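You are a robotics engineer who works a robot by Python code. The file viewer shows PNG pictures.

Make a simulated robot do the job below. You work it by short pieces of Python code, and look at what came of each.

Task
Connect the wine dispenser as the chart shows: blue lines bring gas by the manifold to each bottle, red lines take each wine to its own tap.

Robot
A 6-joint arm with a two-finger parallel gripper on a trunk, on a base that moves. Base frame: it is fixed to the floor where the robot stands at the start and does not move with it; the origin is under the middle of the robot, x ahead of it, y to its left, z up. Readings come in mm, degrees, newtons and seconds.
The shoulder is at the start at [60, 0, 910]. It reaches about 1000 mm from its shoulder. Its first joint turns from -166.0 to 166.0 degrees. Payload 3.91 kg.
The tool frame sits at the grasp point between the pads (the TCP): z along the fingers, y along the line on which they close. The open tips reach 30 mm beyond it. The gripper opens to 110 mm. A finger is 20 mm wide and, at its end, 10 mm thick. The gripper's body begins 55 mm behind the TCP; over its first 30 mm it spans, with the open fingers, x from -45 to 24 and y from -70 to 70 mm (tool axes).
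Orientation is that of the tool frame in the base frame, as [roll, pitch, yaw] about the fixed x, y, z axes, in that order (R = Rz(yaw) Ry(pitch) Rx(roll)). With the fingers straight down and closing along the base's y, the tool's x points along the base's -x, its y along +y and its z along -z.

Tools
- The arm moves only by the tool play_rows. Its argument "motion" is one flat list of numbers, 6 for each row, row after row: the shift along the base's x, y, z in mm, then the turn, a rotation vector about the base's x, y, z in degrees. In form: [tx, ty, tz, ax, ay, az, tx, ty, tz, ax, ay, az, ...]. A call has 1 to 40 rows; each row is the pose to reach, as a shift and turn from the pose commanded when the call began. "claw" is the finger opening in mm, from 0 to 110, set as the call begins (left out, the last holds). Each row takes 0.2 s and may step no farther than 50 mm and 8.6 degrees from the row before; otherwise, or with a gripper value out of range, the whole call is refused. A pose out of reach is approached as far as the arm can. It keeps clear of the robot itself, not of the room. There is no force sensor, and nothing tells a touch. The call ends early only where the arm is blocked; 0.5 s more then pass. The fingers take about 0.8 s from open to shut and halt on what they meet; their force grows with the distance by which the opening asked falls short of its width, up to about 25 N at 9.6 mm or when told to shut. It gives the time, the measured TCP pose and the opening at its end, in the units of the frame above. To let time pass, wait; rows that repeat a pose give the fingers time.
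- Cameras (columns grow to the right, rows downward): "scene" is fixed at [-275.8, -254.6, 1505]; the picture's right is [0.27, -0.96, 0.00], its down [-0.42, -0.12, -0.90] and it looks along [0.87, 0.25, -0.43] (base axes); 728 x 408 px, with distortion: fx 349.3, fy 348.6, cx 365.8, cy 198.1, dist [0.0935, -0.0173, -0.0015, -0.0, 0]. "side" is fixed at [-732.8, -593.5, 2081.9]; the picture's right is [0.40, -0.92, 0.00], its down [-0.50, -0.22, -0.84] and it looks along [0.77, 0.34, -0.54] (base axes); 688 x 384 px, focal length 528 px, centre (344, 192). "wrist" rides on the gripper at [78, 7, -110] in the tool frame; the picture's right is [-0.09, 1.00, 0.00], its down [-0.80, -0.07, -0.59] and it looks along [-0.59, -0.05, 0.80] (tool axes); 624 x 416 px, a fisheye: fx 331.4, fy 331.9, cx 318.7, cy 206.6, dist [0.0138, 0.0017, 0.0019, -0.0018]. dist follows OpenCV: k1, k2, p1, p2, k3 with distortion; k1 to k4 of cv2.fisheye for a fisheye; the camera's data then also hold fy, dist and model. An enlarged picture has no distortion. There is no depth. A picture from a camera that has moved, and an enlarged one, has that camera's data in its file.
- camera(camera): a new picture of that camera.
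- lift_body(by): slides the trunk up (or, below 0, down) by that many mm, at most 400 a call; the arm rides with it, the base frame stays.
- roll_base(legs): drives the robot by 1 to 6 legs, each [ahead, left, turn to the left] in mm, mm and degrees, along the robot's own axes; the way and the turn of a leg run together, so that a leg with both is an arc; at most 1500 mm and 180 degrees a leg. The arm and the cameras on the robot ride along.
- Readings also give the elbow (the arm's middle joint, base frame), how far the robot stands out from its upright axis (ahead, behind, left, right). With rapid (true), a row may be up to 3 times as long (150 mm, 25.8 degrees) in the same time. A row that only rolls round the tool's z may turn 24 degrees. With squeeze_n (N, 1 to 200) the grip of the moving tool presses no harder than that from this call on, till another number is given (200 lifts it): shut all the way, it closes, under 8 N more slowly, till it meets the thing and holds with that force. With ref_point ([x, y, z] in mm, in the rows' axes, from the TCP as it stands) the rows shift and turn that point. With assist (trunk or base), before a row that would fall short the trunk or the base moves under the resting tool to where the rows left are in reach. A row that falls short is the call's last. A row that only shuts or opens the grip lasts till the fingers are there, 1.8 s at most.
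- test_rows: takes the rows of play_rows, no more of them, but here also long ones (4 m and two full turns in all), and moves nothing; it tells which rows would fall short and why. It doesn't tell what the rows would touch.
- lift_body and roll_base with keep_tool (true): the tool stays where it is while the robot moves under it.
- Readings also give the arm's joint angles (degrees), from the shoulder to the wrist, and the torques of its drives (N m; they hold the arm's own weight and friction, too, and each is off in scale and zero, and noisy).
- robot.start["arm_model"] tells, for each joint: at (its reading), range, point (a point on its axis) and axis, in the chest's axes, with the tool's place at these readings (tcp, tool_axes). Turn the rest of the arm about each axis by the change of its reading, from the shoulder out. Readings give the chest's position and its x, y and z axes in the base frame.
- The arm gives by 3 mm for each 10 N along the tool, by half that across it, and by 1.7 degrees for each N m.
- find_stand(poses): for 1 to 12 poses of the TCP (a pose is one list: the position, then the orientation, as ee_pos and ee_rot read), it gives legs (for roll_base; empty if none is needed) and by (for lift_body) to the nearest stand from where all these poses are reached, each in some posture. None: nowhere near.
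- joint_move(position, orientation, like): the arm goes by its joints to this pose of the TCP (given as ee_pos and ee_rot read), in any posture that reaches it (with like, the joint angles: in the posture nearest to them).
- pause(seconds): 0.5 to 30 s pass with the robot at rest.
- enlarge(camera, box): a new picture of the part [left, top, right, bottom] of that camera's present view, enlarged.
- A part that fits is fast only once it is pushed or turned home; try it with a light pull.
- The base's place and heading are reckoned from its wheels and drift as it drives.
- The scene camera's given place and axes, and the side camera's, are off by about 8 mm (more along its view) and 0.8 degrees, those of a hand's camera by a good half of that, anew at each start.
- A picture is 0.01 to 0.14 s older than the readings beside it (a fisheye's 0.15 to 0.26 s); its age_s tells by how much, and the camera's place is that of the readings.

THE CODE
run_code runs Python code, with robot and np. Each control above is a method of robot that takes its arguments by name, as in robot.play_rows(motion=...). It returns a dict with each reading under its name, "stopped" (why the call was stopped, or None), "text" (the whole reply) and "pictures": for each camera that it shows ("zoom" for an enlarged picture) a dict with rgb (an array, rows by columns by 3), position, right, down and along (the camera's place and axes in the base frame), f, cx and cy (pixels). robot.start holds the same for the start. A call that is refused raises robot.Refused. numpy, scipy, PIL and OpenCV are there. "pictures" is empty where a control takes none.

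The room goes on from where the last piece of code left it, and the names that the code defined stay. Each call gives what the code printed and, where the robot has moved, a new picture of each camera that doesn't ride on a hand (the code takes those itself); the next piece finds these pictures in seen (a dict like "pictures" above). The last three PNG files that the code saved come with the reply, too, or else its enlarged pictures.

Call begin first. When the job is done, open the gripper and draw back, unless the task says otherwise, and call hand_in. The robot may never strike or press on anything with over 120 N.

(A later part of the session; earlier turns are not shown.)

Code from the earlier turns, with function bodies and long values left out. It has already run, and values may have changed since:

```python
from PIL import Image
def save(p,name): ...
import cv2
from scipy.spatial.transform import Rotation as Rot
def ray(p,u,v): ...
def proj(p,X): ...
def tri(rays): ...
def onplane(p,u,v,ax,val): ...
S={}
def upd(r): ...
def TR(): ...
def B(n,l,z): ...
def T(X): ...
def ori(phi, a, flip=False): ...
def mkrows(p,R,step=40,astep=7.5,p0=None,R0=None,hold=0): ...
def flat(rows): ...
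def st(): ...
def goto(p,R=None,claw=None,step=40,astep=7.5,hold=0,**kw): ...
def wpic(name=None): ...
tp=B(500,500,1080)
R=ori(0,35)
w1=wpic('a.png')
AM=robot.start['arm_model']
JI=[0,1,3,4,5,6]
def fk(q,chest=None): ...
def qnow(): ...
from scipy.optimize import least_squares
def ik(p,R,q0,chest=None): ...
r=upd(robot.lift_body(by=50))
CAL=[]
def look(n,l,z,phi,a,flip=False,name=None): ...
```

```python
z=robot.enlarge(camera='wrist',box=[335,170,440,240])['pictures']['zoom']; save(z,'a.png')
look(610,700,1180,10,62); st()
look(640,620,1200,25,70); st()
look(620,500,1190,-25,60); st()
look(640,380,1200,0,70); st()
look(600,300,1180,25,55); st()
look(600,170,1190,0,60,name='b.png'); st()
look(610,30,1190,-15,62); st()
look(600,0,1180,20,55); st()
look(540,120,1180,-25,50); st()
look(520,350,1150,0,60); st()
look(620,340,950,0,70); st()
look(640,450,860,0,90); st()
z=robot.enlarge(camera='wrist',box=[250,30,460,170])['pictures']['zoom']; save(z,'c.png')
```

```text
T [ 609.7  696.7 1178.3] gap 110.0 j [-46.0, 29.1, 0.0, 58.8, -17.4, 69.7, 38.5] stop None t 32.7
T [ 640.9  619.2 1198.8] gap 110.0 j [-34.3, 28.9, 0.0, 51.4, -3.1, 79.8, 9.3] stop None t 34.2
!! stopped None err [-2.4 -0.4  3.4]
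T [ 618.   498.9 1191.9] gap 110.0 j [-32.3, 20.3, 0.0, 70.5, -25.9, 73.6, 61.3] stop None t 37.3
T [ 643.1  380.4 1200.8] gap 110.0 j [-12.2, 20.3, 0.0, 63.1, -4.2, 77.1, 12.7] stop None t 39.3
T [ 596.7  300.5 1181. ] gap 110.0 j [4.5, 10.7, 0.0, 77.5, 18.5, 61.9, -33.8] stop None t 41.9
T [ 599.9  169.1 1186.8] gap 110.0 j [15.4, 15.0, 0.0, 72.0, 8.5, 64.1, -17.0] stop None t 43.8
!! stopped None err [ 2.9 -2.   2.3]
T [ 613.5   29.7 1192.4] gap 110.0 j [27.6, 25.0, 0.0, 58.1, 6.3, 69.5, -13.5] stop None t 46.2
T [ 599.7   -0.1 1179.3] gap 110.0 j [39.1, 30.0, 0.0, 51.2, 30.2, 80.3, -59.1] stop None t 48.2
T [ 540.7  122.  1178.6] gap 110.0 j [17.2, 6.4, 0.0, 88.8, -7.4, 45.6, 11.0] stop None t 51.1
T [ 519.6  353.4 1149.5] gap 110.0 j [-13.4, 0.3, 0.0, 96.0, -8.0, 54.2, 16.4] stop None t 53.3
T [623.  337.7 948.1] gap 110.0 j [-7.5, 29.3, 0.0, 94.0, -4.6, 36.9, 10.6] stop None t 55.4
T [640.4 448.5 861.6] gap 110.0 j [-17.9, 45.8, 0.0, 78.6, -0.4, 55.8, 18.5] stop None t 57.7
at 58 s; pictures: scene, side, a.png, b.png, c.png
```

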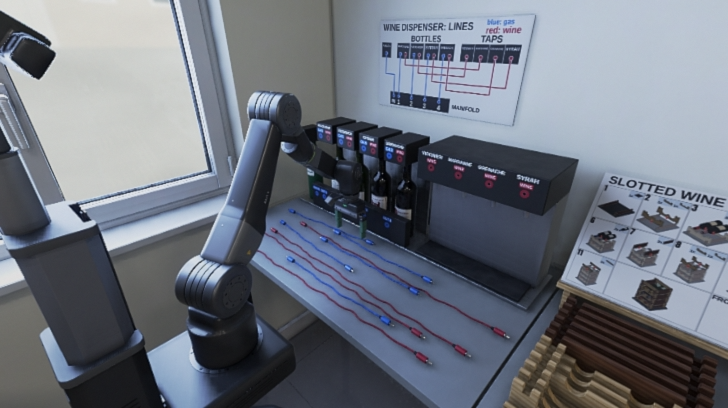

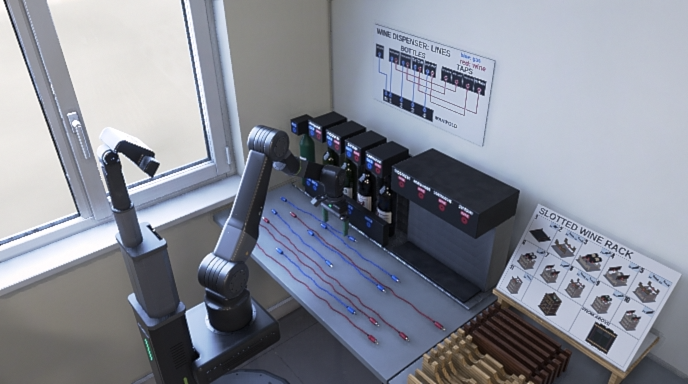

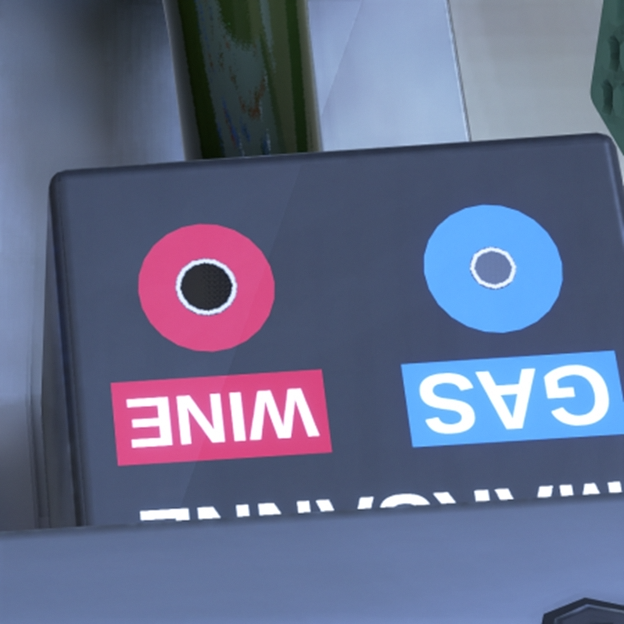

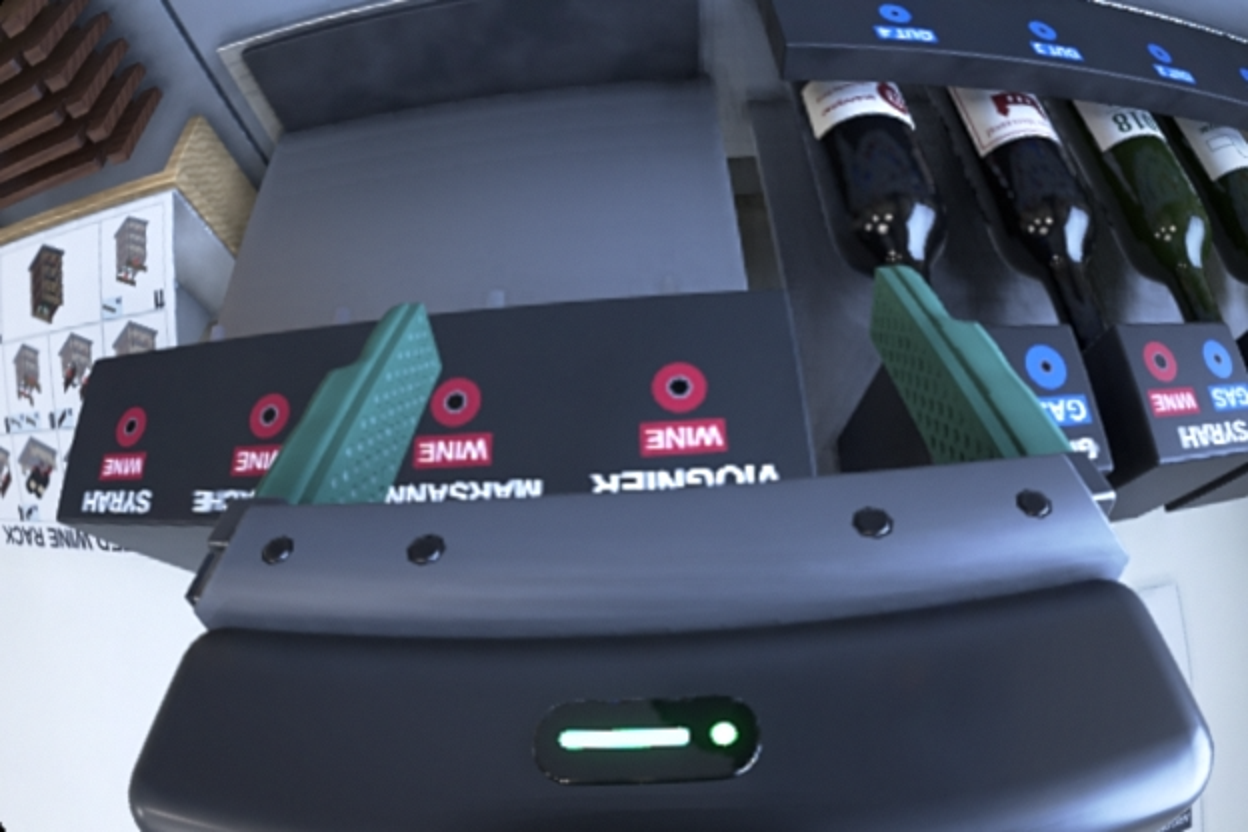

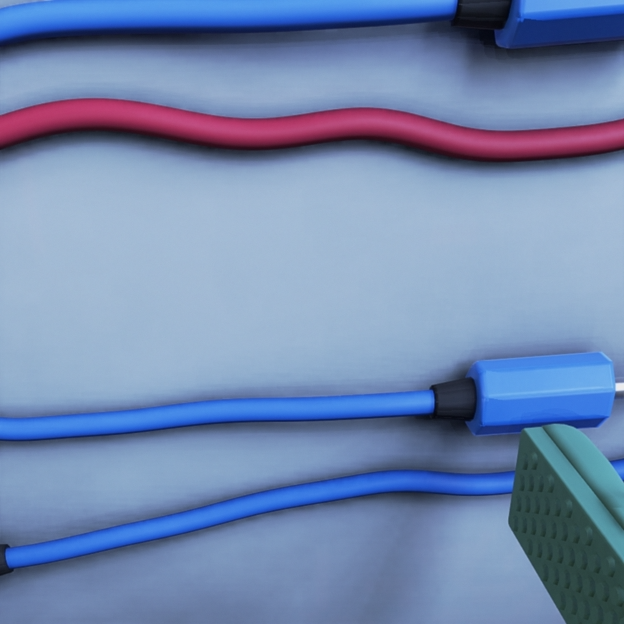

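```python
def blobs(p,minarea=25):
    im=p['rgb'].astype(np.float32); R_,G_,B_=im[...,0],im[...,1],im[...,2]
    out=[]
    for col,sc in (('b',B_-R_-25),('r',R_-G_)):
        m=(sc>45).astype(np.uint8)
        if col=='b': m&=(B_>G_+35).astype(np.uint8)
        cs,h=cv2.findContours(m,cv2.RETR_EXTERNAL,cv2.CHAIN_APPROX_NONE)
        for c in cs:
            A=cv2.contourArea(c)
            if A<minarea or len(c)<10: continue
            x,y,w,hh=cv2.boundingRect(c)
            if x<2 or y<2 or x+w>im.shape[1]-2 or y+hh>im.shape[0]-2: continue
            e=cv2.fitEllipse(c); Ae=np.pi*e[1][0]*e[1][1]/4
            if abs(A/Ae-1)>0.04 or min(e[1])/max(e[1])<0.4: continue
            pts=c[:,0,:]-np.array(e[0]); th=np.radians(e[2]); u=pts@[np.cos(th),np.sin(th)]; v=pts@[-np.sin(th),np.cos(th)]
            rr=np.hypot(u/(e[1][0]/2),v/(e[1][1]/2)); dev=np.std(rr)*np.mean(e[1])/2
            if dev>max(0.42,0.008*np.mean(e[1])): continue
            # subpixel: soft mask with the hole filled
            f=np.zeros(m.shape,np.uint8); cv2.drawContours(f,[c],-1,1,-1)
            lev=np.percentile(sc[f>0],70); dil=cv2.dilate(f,np.ones((5,5),np.uint8)); ero=cv2.erode(f,np.ones((5,5),np.uint8))
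            bg=np.median(sc[(dil>0)&(cv2.dilate(f,np.ones((3,3),np.uint8))==0)])
            wgt=np.clip(((sc-bg)/(lev-bg)-0.2)/0.6,0,1)*dil; wgt[ero>0]=1
            yy,xx=np.nonzero(wgt); ww=wgt[yy,xx]
            out.append((col,(xx@ww)/ww.sum(),(yy@ww)/ww.sum(),max(e[1])))
    return out
for i,p in enumerate(CAL):
    bl=blobs(p)
    print(i,[(b[0],)+tuple(T(onplane(dict(p,position=p['position']),b[1],b[2],2,0))[:0])+tuple(np.round((lambda o,d:(T(o)+T(d)*(735-T(o)[0])/T(d)[0])[1:])(*ray(p,b[1],b[2]))).astype(int).tolist()) for b in bl])
```

```text
0 [('b', 314, 1135), ('b', 314, 854), ('b', 441, 856), ('b', 566, 859), ('b', 687, 861), ('b', 737, 862)]
1 [('b', 456, 860), ('b', 747, 864), ('b', 697, 863)]
2 [('b', 322, 1123), ('b', 569, 1125), ('b', 690, 1126), ('b', 822, 1091), ('b', 690, 855), ('r', 273, 1122), ('r', 399, 1123), ('r', 522, 1125), ('r', 644, 1126)]
3 [('b', 686, 1124), ('b', 438, 1122), ('r', 639, 1124), ('r', 516, 1122)]
4 [('b', 692, 1122), ('b', 443, 1117), ('r', 646, 1121), ('r', 521, 1118)]
5 [('b', 321, 1118), ('b', 448, 1120), ('r', 400, 1119), ('r', 525, 1121), ('r', 647, 1123)]
6 [('b', 335, 1114), ('r', 43, 1108), ('r', 150, 1110), ('r', 415, 1115), ('r', 661, 1120), ('r', 540, 1118)]
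7 [('b', 711, 1123), ('b', 349, 1121), ('r', 425, 1121), ('r', 301, 1120), ('r', 171, 1119)]
8 [('b', 357, 1122), ('r', -126, 1115), ('r', -22, 1116), ('r', 80, 1118), ('r', 180, 1119), ('r', 432, 1123)]
9 [('r', -113, 1113), ('r', -10, 1114), ('r', 192, 1117)]
10 [('r', 103, 1120), ('r', 4, 1119)]
11 [('r', -119, 1122), ('r', -19, 1123), ('r', 80, 1124), ('r', 303, 1126)]
12 [('r', -34, 1121), ('r', -136, 1120), ('r', 654, 1126)]
13 [('b', 340, 855), ('b', 587, 859)]
14 []
at 58 s; pictures: none, as the robot has not moved
```

```python
P0={'A':(735,820,1092),'Mg':(715,686,1122),'Mw':(715,643,1122),'Vg':(715,571,1122),'Vw':(715,528,1122),'Sg':(715,456,1122),'Sw':(715,413,1122),'Gg':(715,341,1122),'Gw':(715,298,1122),
'tV':(715,175,1122),'tM':(715,82,1122),'tG':(715,-11,1122),'tS':(715,-104,1122),'IN':(715,730,870),'O1':(715,686,870),'O2':(715,571,870),'O3':(715,456,870),'O4':(715,341,870)}
PORT={k:B(*v) for k,v in P0.items()}
def pcol(k): return 'r' if (k[-1]=='w' or k[0]=='t') else 'b'
def match(p,tol=16):
    res={}
    for b in blobs(p):
        o,d=ray(p,b[1],b[2]); best=min((np.linalg.norm(np.cross(X-o,d)),k) for k,X in PORT.items() if pcol(k)==b[0])
        if best[0]<tol: res[best[1]]=(b[1],b[2])
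    return res
OBS=[match(p) for p in CAL]
print([list(o) for o in OBS])
for k in PORT:
    rs=[ray(p,*o[k]) for p,o in zip(CAL,OBS) if k in o]
    if len(rs)>1:
        X,e=tri(rs); print(k,T(X),e)
for p in CAL[:4]:
    print(p['tR'].T@(p['position']-p['tp']), np.round(p['tR'].T@p['right'],4).tolist(),np.round(p['tR'].T@p['along'],4).tolist())
```

```text
[['Gg', 'O4', 'O3', 'O2', 'O1', 'IN'], ['O3', 'IN', 'O1'], ['Gg', 'Vg', 'Mg', 'A', 'O1', 'Gw', 'Sw', 'Vw', 'Mw'], ['Mg', 'Sg', 'Mw', 'Vw'], ['Mg', 'Sg', 'Mw', 'Vw'], ['Gg', 'Sg', 'Sw', 'Vw', 'Mw'], ['Gg', 'tM', 'tV', 'Sw', 'Mw', 'Vw'], ['Mg', 'Gg', 'Sw', 'Gw', 'tV'], ['Gg', 'tS', 'tG', 'tM', 'tV', 'Sw'], ['tS', 'tG', 'tV'], ['tM', 'tG'], ['tS', 'tG', 'tM', 'Gw'], ['tG', 'tS', 'Mw'], ['O4', 'O2'], []]
Mg [ 722.3  685.9 1130. ] [0.89, 0.14, 1.36, 1.7]
Mw [ 721.4  641.8 1130.4] [0.58, 0.52, 1.12, 0.43, 1.01, 0.88]
Vw [ 718.7  527.  1130.6] [0.67, 0.53, 1.27, 0.21, 0.35]
Sg [ 718.2  455.2 1129.9] [0.33, 1.01, 0.94]
Sw [ 716.1  412.6 1130.2] [0.26, 0.22, 0.79, 1.37, 1.58]
Gg [ 714.9  341.6 1129.9] [0.24, 0.3, 0.41, 1.17, 1.1, 1.67]
Gw [ 715.3  296.5 1129.8] [0.56, 1.49, 2.01]
tV [ 709.9  179.2 1130.8] [0.31, 1.03, 0.83, 0.76]
tM [ 708.1   89.2 1131.2] [0.47, 0.98, 0.42, 0.86]
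tG [ 707.3   -1.  1129.9] [0.09, 0.39, 0.72, 1.37, 2.33]
tS [ 705.4  -91.  1129.6] [0.27, 0.58, 1.53, 1.94]
IN [724.1 733.7 870.6] [0.29, 0.29]
O1 [723.4 686.4 870.1] [0.73, 0.22, 0.84]
O2 [720.2 570.9 870.4] [0.37, 0.37]
O3 [718.2 455.8 870.1] [0.08, 0.08]
O4 [715.9 340.6 869.6] [0.15, 0.15]
[  77.8    6.1 -109.8] [-0.0891, 0.996, -0.0004] [-0.5944, -0.0529, 0.8024]
[  77.3    6.3 -109.1] [-0.087, 0.9962, -0.0002] [-0.5915, -0.0514, 0.8047]
[  78.5    6.2 -110.1] [-0.0887, 0.9961, -0.0007] [-0.5927, -0.0522, 0.8037]
[  77.6    7.3 -109.6] [-0.0874, 0.9962, 0.0021] [-0.5894, -0.0533, 0.806]
at 58 s; pictures: none, as the robot has not moved
```

```python
r=robot.camera(camera='wrist'); print(r.keys()); print(r['text'])
def camR(p): 
    M=np.stack([p['right'],p['down'],p['along']],1); u,_,vt=np.linalg.svd(M); return u@vt
HEp=np.mean([p['tR'].T@(p['position']-p['tp']) for p in CAL],0)
HER=Rot.from_matrix([p['tR'].T@camR(p) for p in CAL]).mean().as_matrix()
print(HEp,np.round(HER,4).tolist())
print(np.std([p['tR'].T@(p['position']-p['tp']) for p in CAL],0), np.std([Rot.from_matrix(HER.T@p['tR'].T@camR(p)).as_rotvec(degrees=True) for p in CAL],0).round(3).tolist())
def withpose(p,pos,Rc):
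    return dict(p,position=pos,right=Rc[:,0],down=Rc[:,1],along=Rc[:,2])
def BA(CAL,OBS,names,sp=0.5,sr=0.15,spx=0.25):
    ni=len(CAL)
    def unpack(x): return x[:6],x[6:6+3*len(names)].reshape(-1,3),x[6+3*len(names):].reshape(-1,6)
    def f(x):
        he,P,D=unpack(x); res=[he[:3]/4,he[3:]/0.5]
        for i,(p,o) in enumerate(zip(CAL,OBS)):
            Rc=camR(p); Rt=Rc@HER.T; tp=p['position']-Rt@HEp
            Rt=Rot.from_rotvec(D[i,3:],degrees=True).as_matrix()@Rt; tp=tp+D[i,:3]
            q=withpose(p,tp+Rt@(HEp+he[:3]),Rt@HER@Rot.from_rotvec(he[3:],degrees=True).as_matrix())
            res+= [D[i,:3]/sp,D[i,3:]/sr]
            ks=[k for k in o if k in names]
            if ks: res.append(((proj(q,[P[names.index(k)] for k in ks])-np.array([o[k] for k in ks]))/spx).ravel())
        return np.concatenate(res)
    x0=np.r_[np.zeros(6),np.concatenate([PORT[k] for k in names]),np.zeros(6*ni)]
    s=least_squares(f,x0,loss='soft_l1',f_scale=2)
    cov=np.linalg.inv(s.jac.T@s.jac)
    return unpack(s.x),np.sqrt(np.diag(cov))[:6],s
names=[k for k in PORT if k!='A']
(he,P,D),sd,s=BA(CAL,OBS,names)
print(he.round(2).tolist(),sd.round(2).tolist(),s.cost,len(s.fun)-len(s.x)); print(D.std(0).round(2).tolist())
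for k,X in zip(names,P): print(k,T(X))
```

```text
dict_keys(['stopped', 'text', 'taken', 'pictures'])
taken
[  78.     6.5 -109.8] [[-0.0886, -0.8011, -0.592], [0.9961, -0.0711, -0.0529], [0.0003, -0.5943, 0.8042]]
[0.8 0.6 0.6] [0.104, 0.084, 0.082]
[-1.54, -1.53, -2.31, -0.32, -0.15, -0.07] [1.23, 0.81, 1.7, 0.14, 0.09, 0.06] 15.25045488956859 71
[0.24, 0.38, 0.38, 0.07, 0.08, 0.04]
Mg [ 724.3  683.9 1133.9]
Mw [ 723.1  639.7 1134. ]
Vg [ 544.4  596.3 1195.5]
Vw [ 720.2  524.6 1134.2]
Sg [ 718.4  453.6 1134.2]
Sw [ 717.3  409.5 1134.3]
Gg [ 715.6  338.5 1134.4]
Gw [ 714.7  294.4 1134.4]
tV [ 711.3  176.5 1134.7]
tM [ 708.9   86.7 1135. ]
tG [ 706.4   -2.9 1135.1]
tS [ 703.   -91.2 1135.8]
IN [725.8 731.3 874.1]
O1 [724.8 683.4 874. ]
O2 [722.  568.3 874. ]
O3 [719.1 453.4 874.2]
O4 [716.5 338.3 874.2]
at 58 s; pictures: none, as the robot has not moved
```

```python
PSI=-27.4
for k,X in zip(names,P): PORT[k]=X
PORT['Vg']=(PORT['Mg']+PORT['Sg'])/2
for k in PORT: print(k,T(PORT[k]),end='; ')
HEc=he.copy()
def corr(p):
    Rt=S['R']; dR=Rt@HER@Rot.from_rotvec(HEc[3:],degrees=True).as_matrix()@HER.T@Rt.T
    q=dict(p); q['position']=np.array(p['position'])+Rt@HEc[:3]
    for k in ('right','down','along'): q[k]=dR@np.array(p[k])
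    q['tp']=S['p'].copy(); q['tR']=Rt.copy(); return q
def wpic(name=None):
    p=corr(robot.camera(camera='wrist')['pictures']['wrist'])
    if name: Image.fromarray(p['rgb']).resize((1248,832),Image.BICUBIC).save(name)
    return p
def nomcam():
    p=dict(w1); Rc=S['R']@HER@Rot.from_rotvec(HEc[3:],degrees=True).as_matrix()
    return withpose(p,S['p']+S['R']@(HEp+HEc[:3]),Rc)
def wzoom(X,half=52,name=None):
    u,v=proj(nomcam(),X) if len(X)==3 else X
    u=np.clip(u,half,624-half); v=np.clip(v,half,416-half)
    p=corr(robot.enlarge(camera='wrist',box=[int(u-half),int(v-half),int(u+half),int(v+half)])['pictures']['zoom'])
    if name: save(p,name)
    return p
X=onplane(CAL[1],810/2,48/2,2,800); print(T(X)); X0=X
n,l,_=T(X)
goto(B(n,l,900),ori(0,90)); upd(robot.pause(seconds=0.5)); z1=wzoom(X,name='a.png'); print({k:v for k,v in z1.items() if k!='rgb'})
goto(B(n-10,l+40,900),ori(-60,70)); upd(robot.pause(seconds=0.5)); z2=wzoom(X,name='b.png'); st()
goto(B(n,l-40,900),ori(70,70)); upd(robot.pause(seconds=0.5)); z3=wzoom(X,name='c.png'); st()
```

```text
A [ 714.7  837.7 1092. ]; Mg [ 707.4  701.4 1133.9]; Mw [ 707.3  657.2 1134. ]; Vg [ 707.3  586.2 1134.1]; Vw [ 707.1  542.1 1134.2]; Sg [ 707.1  471.  1134.2]; Sw [ 707.1  426.9 1134.3]; Gg [ 707.1  355.9 1134.4]; Gw [ 707.3  311.8 1134.4]; tV [ 706.7  193.9 1134.7]; tM [ 706.5  104.  1135. ]; tG [ 706.2   14.4 1135.1]; tS [ 705.   -74.  1135.8]; IN [707.7 748.8 874.1]; O1 [707.9 700.9 874. ]; O2 [707.9 585.7 874. ]; O3 [707.8 470.8 874.2]; O4 [708.  355.7 874.2]; [624.6 534.7 800. ]
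{'position': array([ 735. ,  227.6, 1010.6]), 'right': array([ 0.5,  0.8, -0. ]), 'down': array([ 0.7, -0.4,  0.6]), 'along': array([ 0.5, -0.3, -0.8]), 'f': 1799.9, 'cx': 303.8, 'cy': 856.2, 'age_s': 0.222, 'tp': array([799.8, 189.2, 897.7]), 'tR': array([[-0.9,  0.5, -0. ],
       [ 0.5,  0.9,  0. ],
       [ 0. ,  0. , -1. ]])}
T [612.2 573.7 901.7] gap 110.0 j [-35.5, 45.1, 0.0, 78.6, -23.2, 60.7, 109.4] stop None t 62.0
T [625.1 493.6 900.9] gap 110.0 j [-14.5, 39.6, 0.0, 80.9, 21.3, 49.6, -66.4] stop None t 66.5
at 66 s; pictures: scene, side, a.png, b.png, c.png
```

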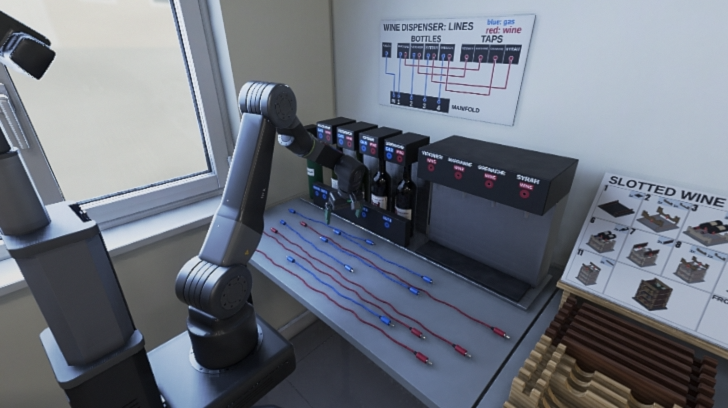

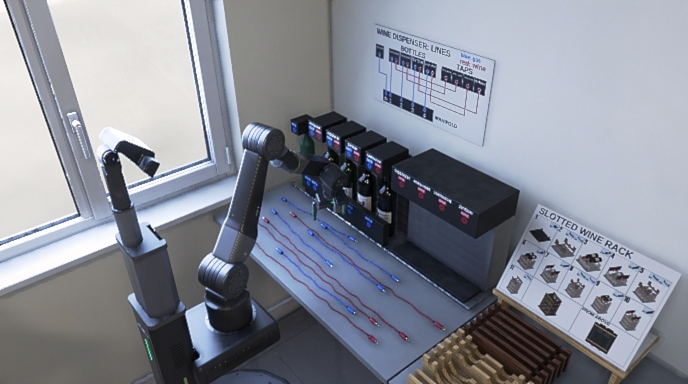

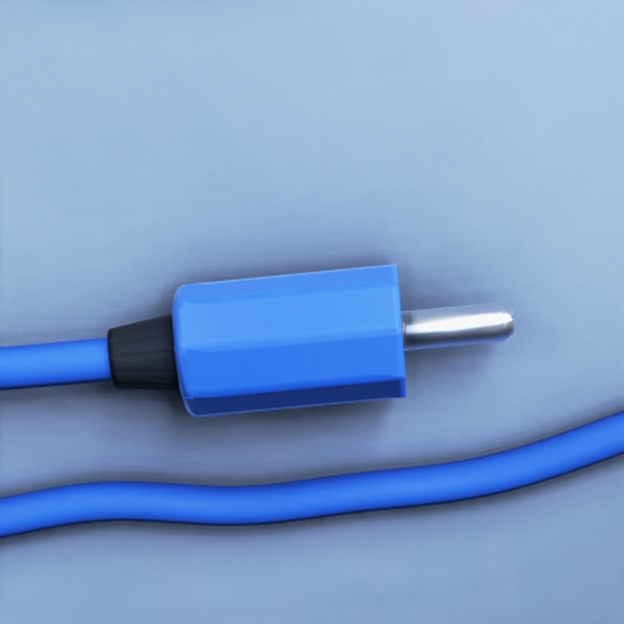

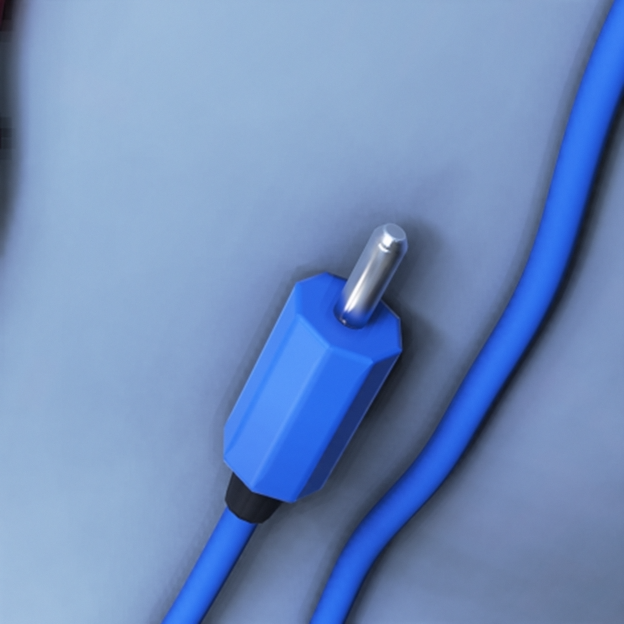

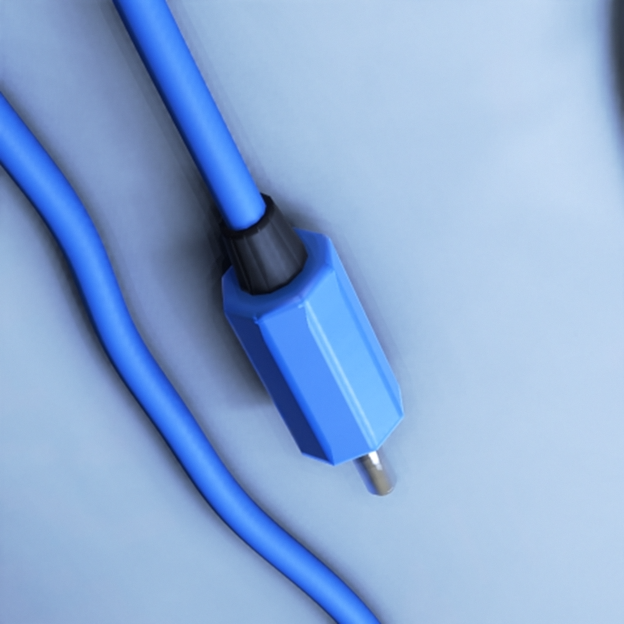

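```python
tip,e=tri([ray(z1,514,321),ray(z2,393,236),ray(z3,383,485)]); print('tip',T(tip),e)
fr,e=tri([ray(z1,402,331),ray(z2,352,313)]); print('front',T(fr),e)
bt,e=tri([ray(z1,110,360),ray(z3,247,218)]); print('boot',T(bt),e)
zz=tip[2]
for uv in [(397,264),(405,398),(178,352),(460,308),(462,345),(50,342),(50,387)]: print(uv,T(onplane(z1,*uv,2,zz)))
MAP=[]
for l in [700,480,260,40]:
    goto(B(480,l,1080),ori(0,92)); upd(robot.pause(seconds=0.5)); MAP.append(wpic())
st()
def handmask():
    m=np.ones((416,624),np.uint8)
    cv2.fillPoly(m,[np.array([[60,416],[90,285],[122,245],[160,180],[195,146],[218,146],[225,185],[203,246],[460,226],[430,165],[432,128],[458,128],[495,158],[545,222],[570,280],[612,370],[612,416]])],0)
    return m
HM=handmask()
def ortho(pics,z,n0=300,n1=730,l0=-180,l1=920,s=1.4,name=None,grid=True,mask=None):
    H=int((n1-n0)*s); W=int((l1-l0)*s)
    nn,ll=np.meshgrid(n1-np.arange(H)/s,l1-np.arange(W)/s,indexing='ij')
    X=np.stack([nn.ravel(),ll.ravel(),np.full(nn.size,z)],1)@TR().T
    out=np.zeros((H,W,3),np.uint8); best=np.full((H,W),1e9)
    for p in pics:
        uv=proj(p,X).astype(np.float32).reshape(H,W,2)
        im=cv2.remap(p['rgb'],uv[...,0],uv[...,1],cv2.INTER_CUBIC)
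        m=HM if p.get('model')=='fisheye' else np.ones(p['rgb'].shape[:2],np.uint8)
        ok=cv2.remap(m,uv[...,0],uv[...,1],cv2.INTER_NEAREST)>0
        d=np.linalg.norm(X-p['position'],axis=1).reshape(H,W); ok&=(((X-p['position'])@p['along'])>0).reshape(H,W)
        u=ok&(d<best); out[u]=im[u]; best[u]=d[u]
    if grid:
        gs=50 if s<4 else 10
        for l in range(int(np.ceil(l0/gs))*gs,int(l1)+1,gs):
            x=int(round((l1-l)*s)); cv2.line(out,(x,0),(x,8),(255,255,0),1)
            if l%(2*gs)==0: cv2.putText(out,str(l),(x-14,22),0,0.45,(255,255,0),1)
            for n in range(int(np.ceil(n0/gs))*gs,int(n1)+1,gs):
                cv2.circle(out,(x,int(round((n1-n)*s))),1,(255,255,0),-1)
        for n in range(int(np.ceil(n0/gs))*gs,int(n1)+1,gs):
            cv2.putText(out,str(n),(2,int((n1-n)*s)+4),0,0.45,(255,255,0),1)
    if name: Image.fromarray(out).save(name)
    return out
o=ortho(MAP,zz-3,name='a.png')
```

```text
tip [622.6 556.5 808.8] [1.12, 1.15, 1.59]
front [623.1 544.7 809.7] [0.39, 0.39]
boot [622.8 510.6 807.8] [0.98, 0.98]
(397, 264) [615.3 544.6 808.8]
(405, 398) [631.1 544.6 808.8]
(178, 352) [623.3 518.8 808.8]
(460, 308) [621.  551.4 808.8]
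(462, 345) [625.3 551.5 808.8]
(50, 342) [620.8 504.2 808.8]
(50, 387) [626.1 503.3 808.8]
!! stopped None err [-4.4  0.7  0.1]
!! stopped None err [5.7 0.6 1.3]
!! stopped None err [-0.6 -2.8 -6.2]
T [ 481.2   37.5 1073.9] gap 110.0 j [32.1, 26.4, 0.0, 72.7, -1.3, 82.5, -30.5] stop None t 77.3
at 77 s; pictures: scene, side, a.png
```

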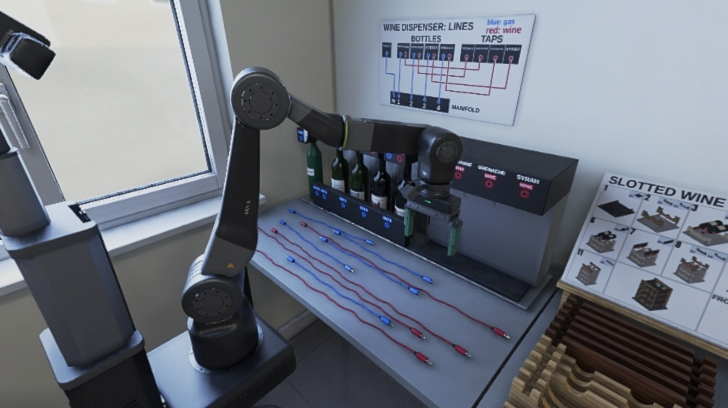

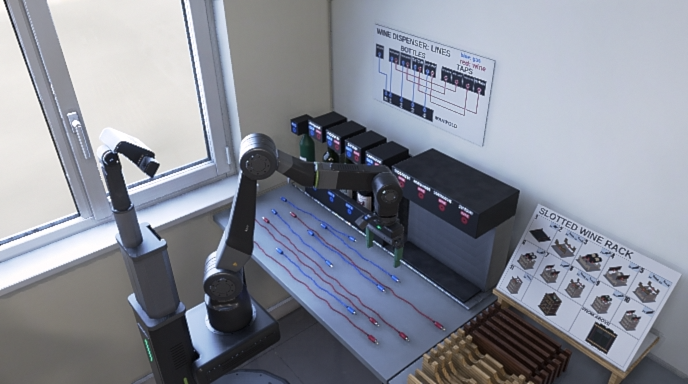

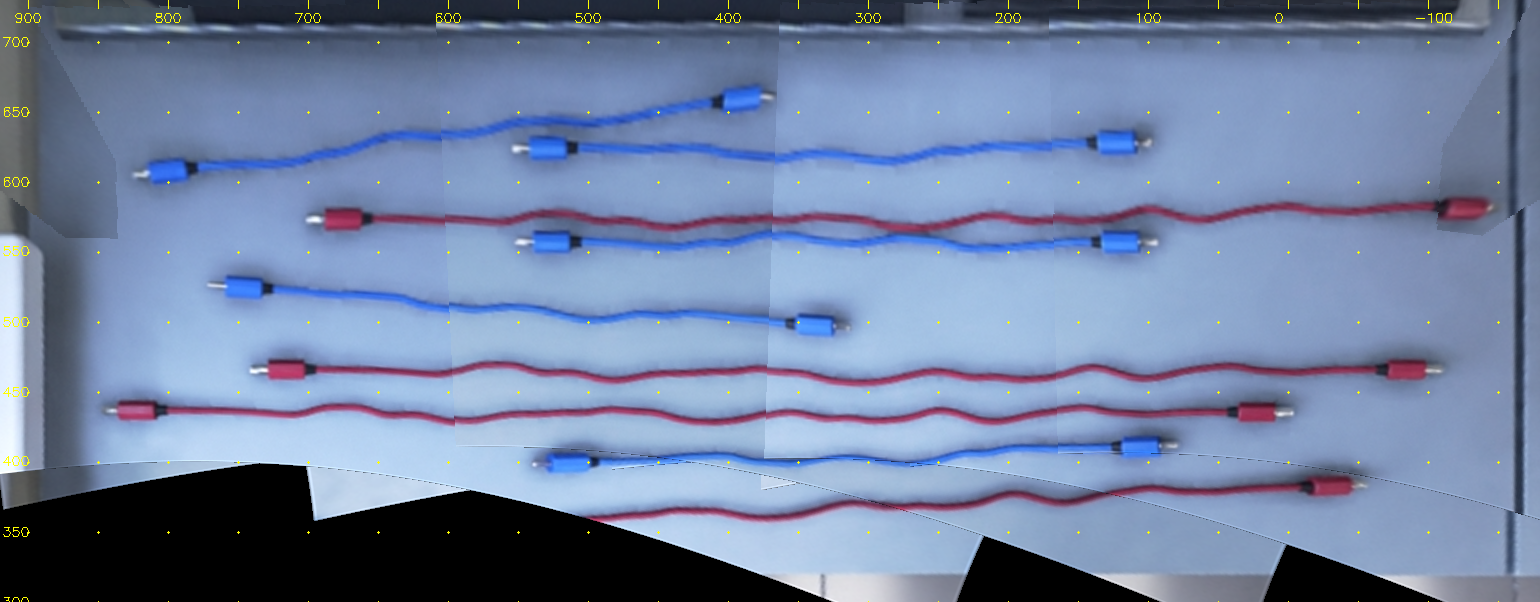

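```python
from scipy import ndimage as ndi
def cmask(rgb,col):
    im=rgb.astype(np.float32)+1e-3; R_,G_,B_=im[...,0],im[...,1],im[...,2]
    if col=='b': return ((B_-R_)/B_>0.5)&(B_>G_+35)&(B_>75)
    return ((R_-G_)/R_>0.33)&(R_>G_+25)&(R_>B_)
DIM={'b':[15.0,26.0],'r':[15.0,26.0]}
def plugframe(yaw,pitch=0,roll=0):
    return Rot.from_euler('ZYX',[yaw+PSI,-pitch,roll],degrees=True).as_matrix()
def plugverts(F,Rp,dim):
    w,L=dim; a=np.radians(22.5+45*np.arange(8)); rr=w/2/np.cos(np.radians(22.5))
    ring=lambda s,r: np.stack([np.full(8,s),r*np.cos(a),r*np.sin(a)],1)
    return np.concatenate([ring(0,rr),ring(-L+1.2,rr),ring(-L,rr-1.2)])@Rp.T+F
def hullpts(p,V,N=120):
    uv=proj(p,V); idx=cv2.convexHull(uv.astype(np.float32),returnPoints=False)[:,0]; h=uv[idx]
    c=h.mean(0); ang=np.linspace(0,2*np.pi,N,endpoint=False); d=np.stack([np.cos(ang),np.sin(ang)],1)
    e=np.roll(h,-1,0)-h; nrm=np.stack([e[:,1],-e[:,0]],1); off=((h-c)*nrm).sum(1); nrm*=np.sign(off)[:,None]; off=np.abs(off)
    t=off[None]/np.maximum(d@nrm.T,1e-9); t=t.min(1)
    return c+d*t[:,None],h
def sdf(m):
    m=m.astype(np.uint8)
    return cv2.distanceTransform(1-m,cv2.DIST_L2,5)-cv2.distanceTransform(m,cv2.DIST_L2,5)
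def fitplug(p,col,F0,yaw0,free=('n','l','yaw'),pitch0=0,roll0=0,dim=None):
    # F: centre of the body's front face, table frame
    sd=sdf(cv2.morphologyEx(cmask(p['rgb'],col).astype(np.uint8),cv2.MORPH_CLOSE,np.ones((3,3),np.uint8)))
    dim=DIM[col] if dim is None else dim
    v=dict(n=F0[0],l=F0[1],z=F0[2],yaw=yaw0,pitch=pitch0,roll=roll0,w=dim[0],L=dim[1])
    sc=p['f']/np.linalg.norm(B(*F0)-p['position'])
    def f(x):
        v.update(zip(free,x))
        pts,_=hullpts(p,plugverts(B(v['n'],v['l'],v['z']),plugframe(v['yaw'],v['pitch'],v['roll']),(v['w'],v['L'])))
        return ndi.map_coordinates(sd,[pts[:,1],pts[:,0]],order=1,mode='nearest')/sc
    x=np.array([v[k] for k in free],float); x0=x.copy()
    for fs in (2,0.6,0.2):
        s=least_squares(lambda y:f(x0+y-1),x-x0+1,loss='cauchy',f_scale=fs,diff_step=0.03); x=x0+s.x-1
    e=f(x); v['inl']=float(np.mean(np.abs(e)<0.35)); return v
def drawfit(p,v,name=None,extra=()):
    im=p['rgb'].copy(); Rp=plugframe(v['yaw'],v['pitch'],v['roll']); F=B(v['n'],v['l'],v['z'])
    _,h=hullpts(p,plugverts(F,Rp,(v['w'],v['L'])))
    cv2.polylines(im,[np.round(h*8).astype(np.int32)],True,(255,255,0),1,cv2.LINE_AA,3)
    for X in [F+Rp[:,0]*12]+list(extra):
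        u=proj(p,X); cv2.drawMarker(im,tuple(np.round(u).astype(int).tolist()),(0,255,0),cv2.MARKER_CROSS,9,1)
    if name: Image.fromarray(im).save(name)
    return im
def rv(v): return {k:round(float(x),2) for k,x in v.items()}
ims=[]
for p in (z1,z2,z3):
    v=fitplug(p,'b',(623,544.6,808.6),90,free=('n','l','yaw','w','L','roll')); print(rv(v)); ims.append(drawfit(p,v))
Image.fromarray(np.hstack(ims)).save('a.png')
```

```text
{'n': 623.2, 'l': 544.74, 'z': 808.6, 'yaw': 90.55, 'pitch': 0.0, 'roll': -0.4, 'w': 13.74, 'L': 25.87, 'inl': 1.0}
{'n': 623.83, 'l': 543.08, 'z': 808.6, 'yaw': 90.72, 'pitch': 0.0, 'roll': -0.95, 'w': 13.86, 'L': 25.98, 'inl': 0.96}
{'n': 621.37, 'l': 542.58, 'z': 808.6, 'yaw': 90.73, 'pitch': 0.0, 'roll': 0.52, 'w': 13.69, 'L': 26.04, 'inl': 0.86}
at 77 s; pictures: a.png
```

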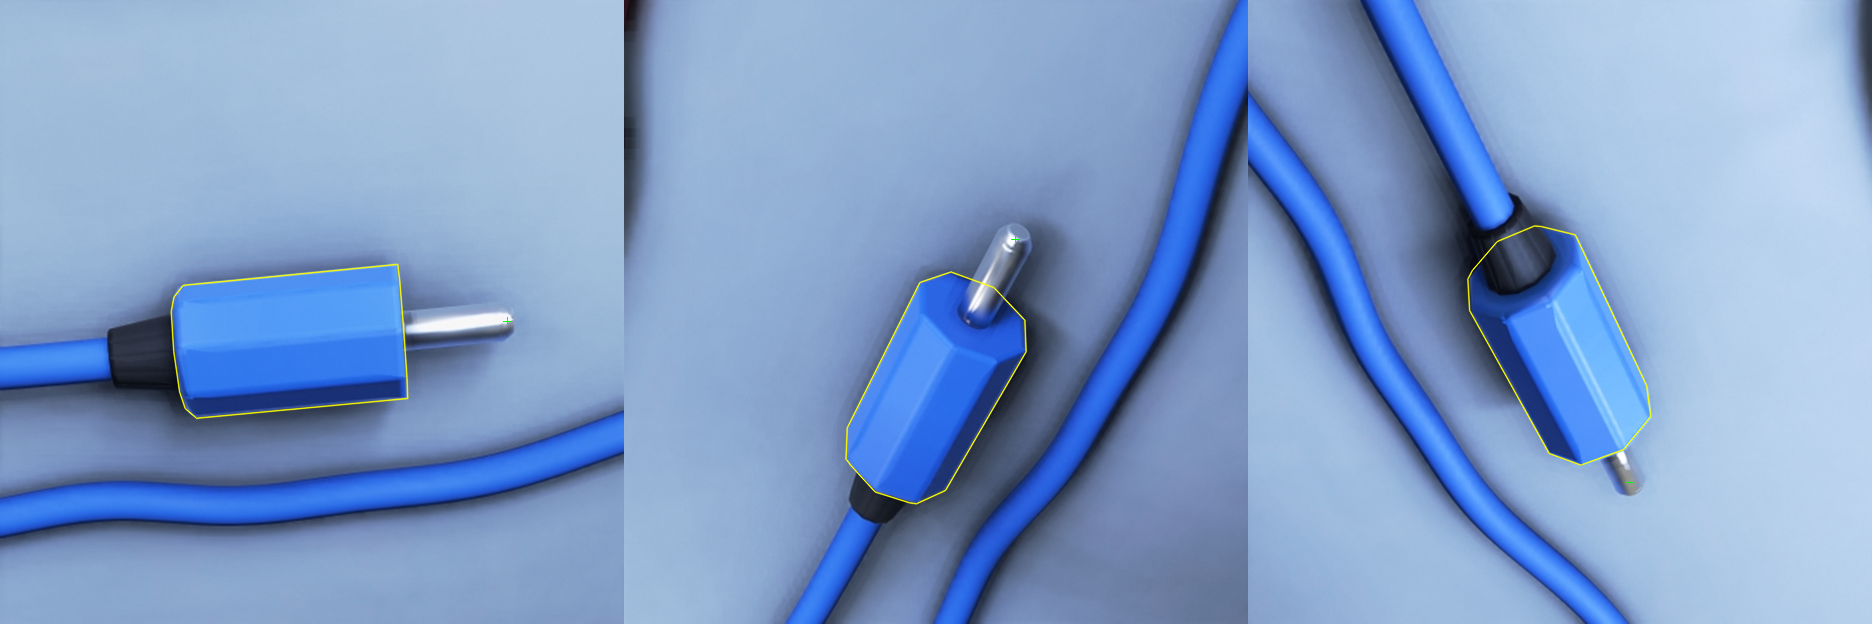

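```python
DIM={'b':[13.8,26.0],'r':[13.8,26.0]}; ZT=801.7; ZP=ZT+6.9; A=72
def rel(dT,n=1,claw=None,rot=(0,0,0),hold=0,**kw):
    d=B(*dT); rows=[list(d*(i+1)/n)+list(np.array(rot,float)*(i+1)/n) for i in range(n)]; rows+=[rows[-1]]*hold
    if claw is not None: kw['claw']=claw
    r=upd(robot.play_rows(motion=flat(rows),**kw))
    if r['stopped']: print('!! stopped',r['stopped'])
    return r
def go(pT,R=None,claw=None,step=40,astep=7.5,**kw):
    R=S['R'] if R is None else R
    rows=mkrows(B(*pT),R,step,astep)
    if claw is not None: kw['claw']=claw
    r=upd(robot.play_rows(motion=flat(rows),**kw))
    e=T(S['p'])-np.array(pT)
    if r['stopped'] or np.linalg.norm(e)>12: print('!! stopped',r['stopped'],'err',e); raise RuntimeError('move failed')
    return e
def pgo(pT,R=None,tol=1.0,**kw):
    R=S['R'] if R is None else R
    e=go(pT,R,**kw)
    for i in range(2):
        if np.linalg.norm(e)<tol and np.linalg.norm(Rot.from_matrix(S['R']@R.T).as_rotvec(degrees=True))<0.6: break
        e=go(pT,R)
    return e
go((512,200,900),ori(-60,A),claw=24); print(pgo((512,200,842),ori(-90,A))); st()
z0=T(S['p'])[2]
for i in range(12):
    r=rel((0,0,-1)); print(round(z0-i-1,1),T(S['p']),r['joint torques'])
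    if T(S['p'])[2]-(z0-i-1)>2.2: break
z=wzoom(S['p']+S['R'][:,2]*25,name='a.png')
rel((0,0,40)); st()
```

```text
[ 2.3 -0.5  0.6]
T [514.3 199.5 842.6] gap 23.6 j [5.2, 38.9, 0.0, 106.0, -30.0, 38.2, 110.8] stop None t 82.6
841.6 [514.1 201.3 842.1] [0.28, -18.5, -0.37, -4.33, -0.88, 0.12, 0.14]
840.6 [515.  199.2 839.8] [0.0, -17.23, -0.17, -4.34, -0.82, 0.16, -0.02]
839.6 [515.5 199.4 839.3] [-0.05, -17.71, 0.06, -4.64, -0.93, 0.12, 0.13]
838.6 [515.4 199.5 839.4] [-0.08, -17.82, -0.19, -4.41, -0.75, 0.2, 0.09]
837.6 [514.1 199.8 838.3] [0.58, -17.2, -0.51, -3.53, -0.78, 0.02, 0.08]
836.6 [514.1 199.1 837.8] [0.02, -18.15, -0.28, -4.14, -0.7, 0.29, 0.11]
835.6 [514.2 200.5 835.9] [-0.14, -18.66, -0.18, -4.16, -0.83, 0.18, 0.14]
834.6 [515.4 199.3 836.2] [0.36, -18.0, -0.56, -4.64, -0.81, 0.21, -0.01]
833.6 [515.1 200.3 833.4] [0.53, -18.58, -0.31, -4.31, -0.83, 0.05, 0.07]
832.6 [514.5 201.9 832. ] [0.07, -17.43, -0.18, -4.47, -0.9, 0.11, 0.03]
831.6 [515.  201.8 831.5] [0.49, -17.44, -0.1, -3.99, -0.63, 0.0, 0.08]
830.6 [514.8 201.7 831.5] [0.21, -17.35, 0.1, -2.75, -0.62, 0.2, 0.04]
T [512.6 200.7 871.5] gap 23.4 j [4.7, 35.5, 0.0, 104.9, -27.4, 42.2, 107.8] stop None t 89.9
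at 90 s; pictures: scene, side, a.png
```

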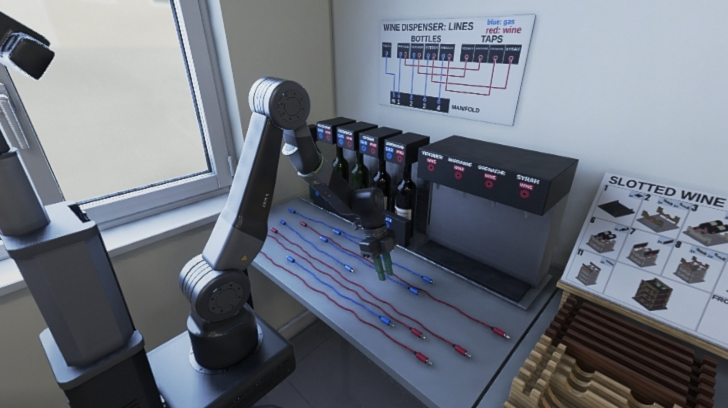

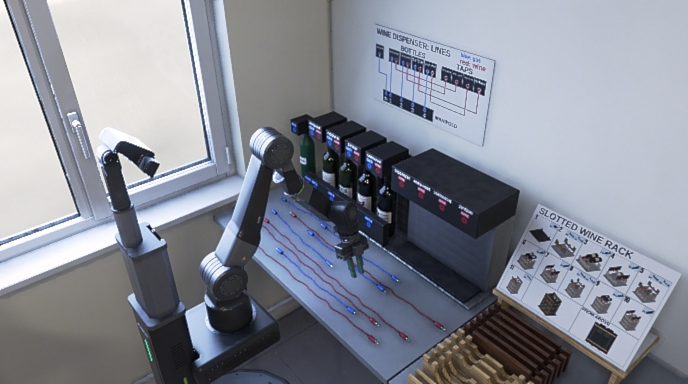

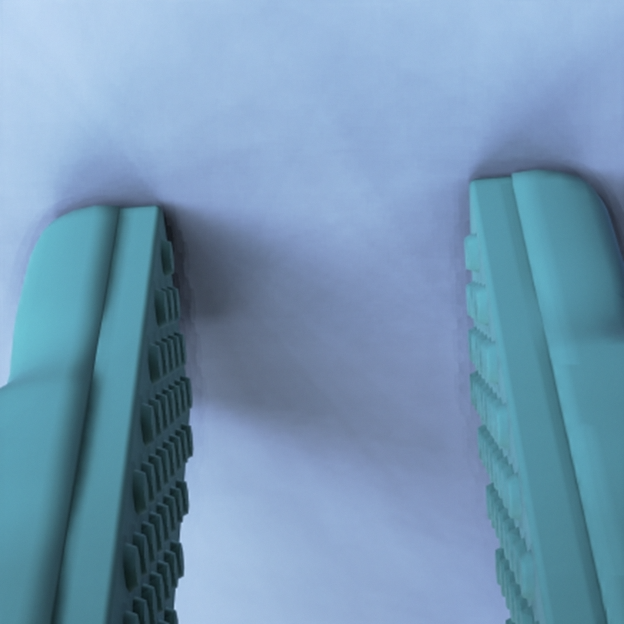

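```python
def tray(p,u,v):
    o,d=ray(p,u,v); return p['tR'].T@(o-p['tp']),p['tR'].T@d
for uv in [(159,207),(471,181)]:
    o,d=tray(z,*uv); print(o,o+d*(30-o[2])/d[2])
pf=wpic(); Rc=camR(pf); print(np.round(Rc.T@camR(z),4).tolist(), z['position'],z['f'],z['cx'],z['cy'])
upd(robot.pause(seconds=0.5))
za=wzoom(S['p']+S['R'][:,2]*25); pa=wpic(); pb=wpic(); print(pa['position'].tolist(),pb['position'].tolist(),za['position'].tolist(),np.round(camR(pa).T@camR(za),4).tolist())
rel((0,0,0),claw=70,hold=4); upd(robot.pause(seconds=0.5)); print(S['r']['finger_gap'])
zb_=wzoom(S['p']+S['R'][:,2]*25,half=110); print(zb_['f'],zb_['cx'],zb_['cy'])
Image.fromarray(np.hstack([za['rgb'],zb_['rgb']])).save('a.png')
```

```text
[  75.4    5.7 -111.5] [  8.2 -11.   30. ]
[  75.4    5.7 -111.5] [ 8.4 14.1 30. ]
[[1.0, -0.0005, 0.0012], [0.0005, 1.0, -0.0005], [-0.0012, 0.0005, 1.0]] [604.4  33.6 914.1] 1918.5 285.2 580.1
[604.0111054011168, 33.14577692597436, 953.2866793480702] [604.0111054011168, 33.14577692597436, 953.2866793480702] [604.0111054011168, 33.14577692597436, 953.2866793480702] [[1.0, -0.0, -0.0], [-0.0, 1.0, 0.0], [-0.0, 0.0, 1.0]]
70.5
840.4 298.7 444.2
at 92 s; pictures: scene, side, a.png
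```

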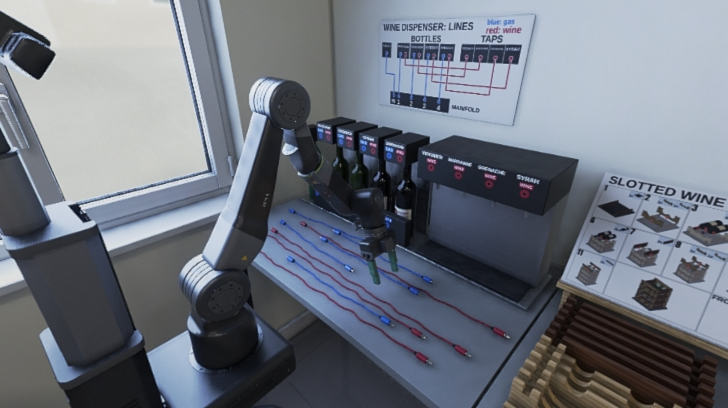

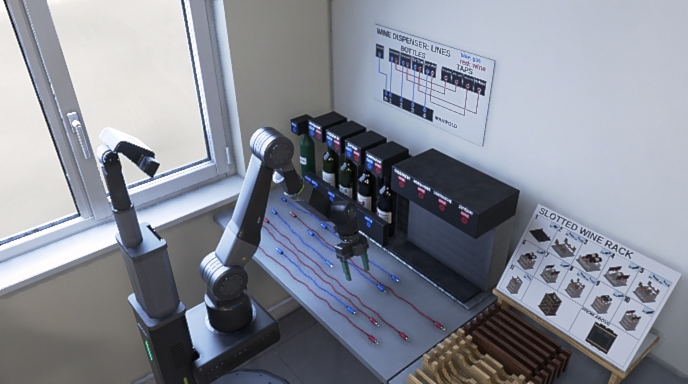

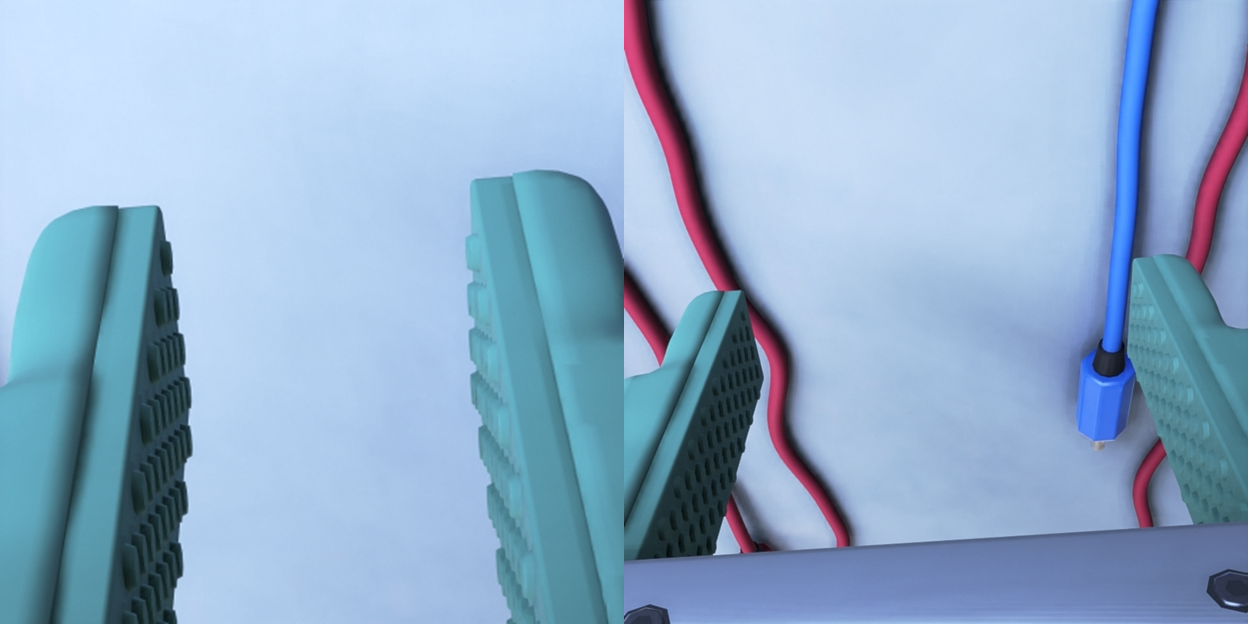

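```python
def camdir(p,u,v): return np.array([(u-p['cx'])/p['f'],(v-p['cy'])/p['f'],1])
Rhe=HER@Rot.from_rotvec(HEc[3:],degrees=True).as_matrix()
obs=[(za,159,207,-1,23.6),(za,471,181,1,23.6),(zb_,117,291,-1,70.2),(zb_,510,258,1,70.2)]
def f(x):
    res=[]
    for p,u,v,s,g in obs:
        X=np.array([x[0],x[1]+s*(g/2+x[3]),x[2]]); c=Rhe.T@X; res+=[c[0]/c[2]*p['f']+p['cx']-u,c[1]/c[2]*p['f']+p['cy']-v]
    return res
s=least_squares(f,[-66,-5,140,0.7]); print(s.x,s.fun, 'cam in tool if corner=(10,0,30):',np.array([10,0,30])-s.x[:3], 'now',HEp+HEc[:3])
```

```text
[-66.6  -4.1 140.4   0.6] [-0.2 -0.5 -0.2  0.2  0.4 -0.2  0.5  0.9] cam in tool if corner=(10,0,30): [  76.6    4.1 -110.4] now [  76.5    4.9 -112.1]
at 92 s; pictures: none, as the robot has not moved
```

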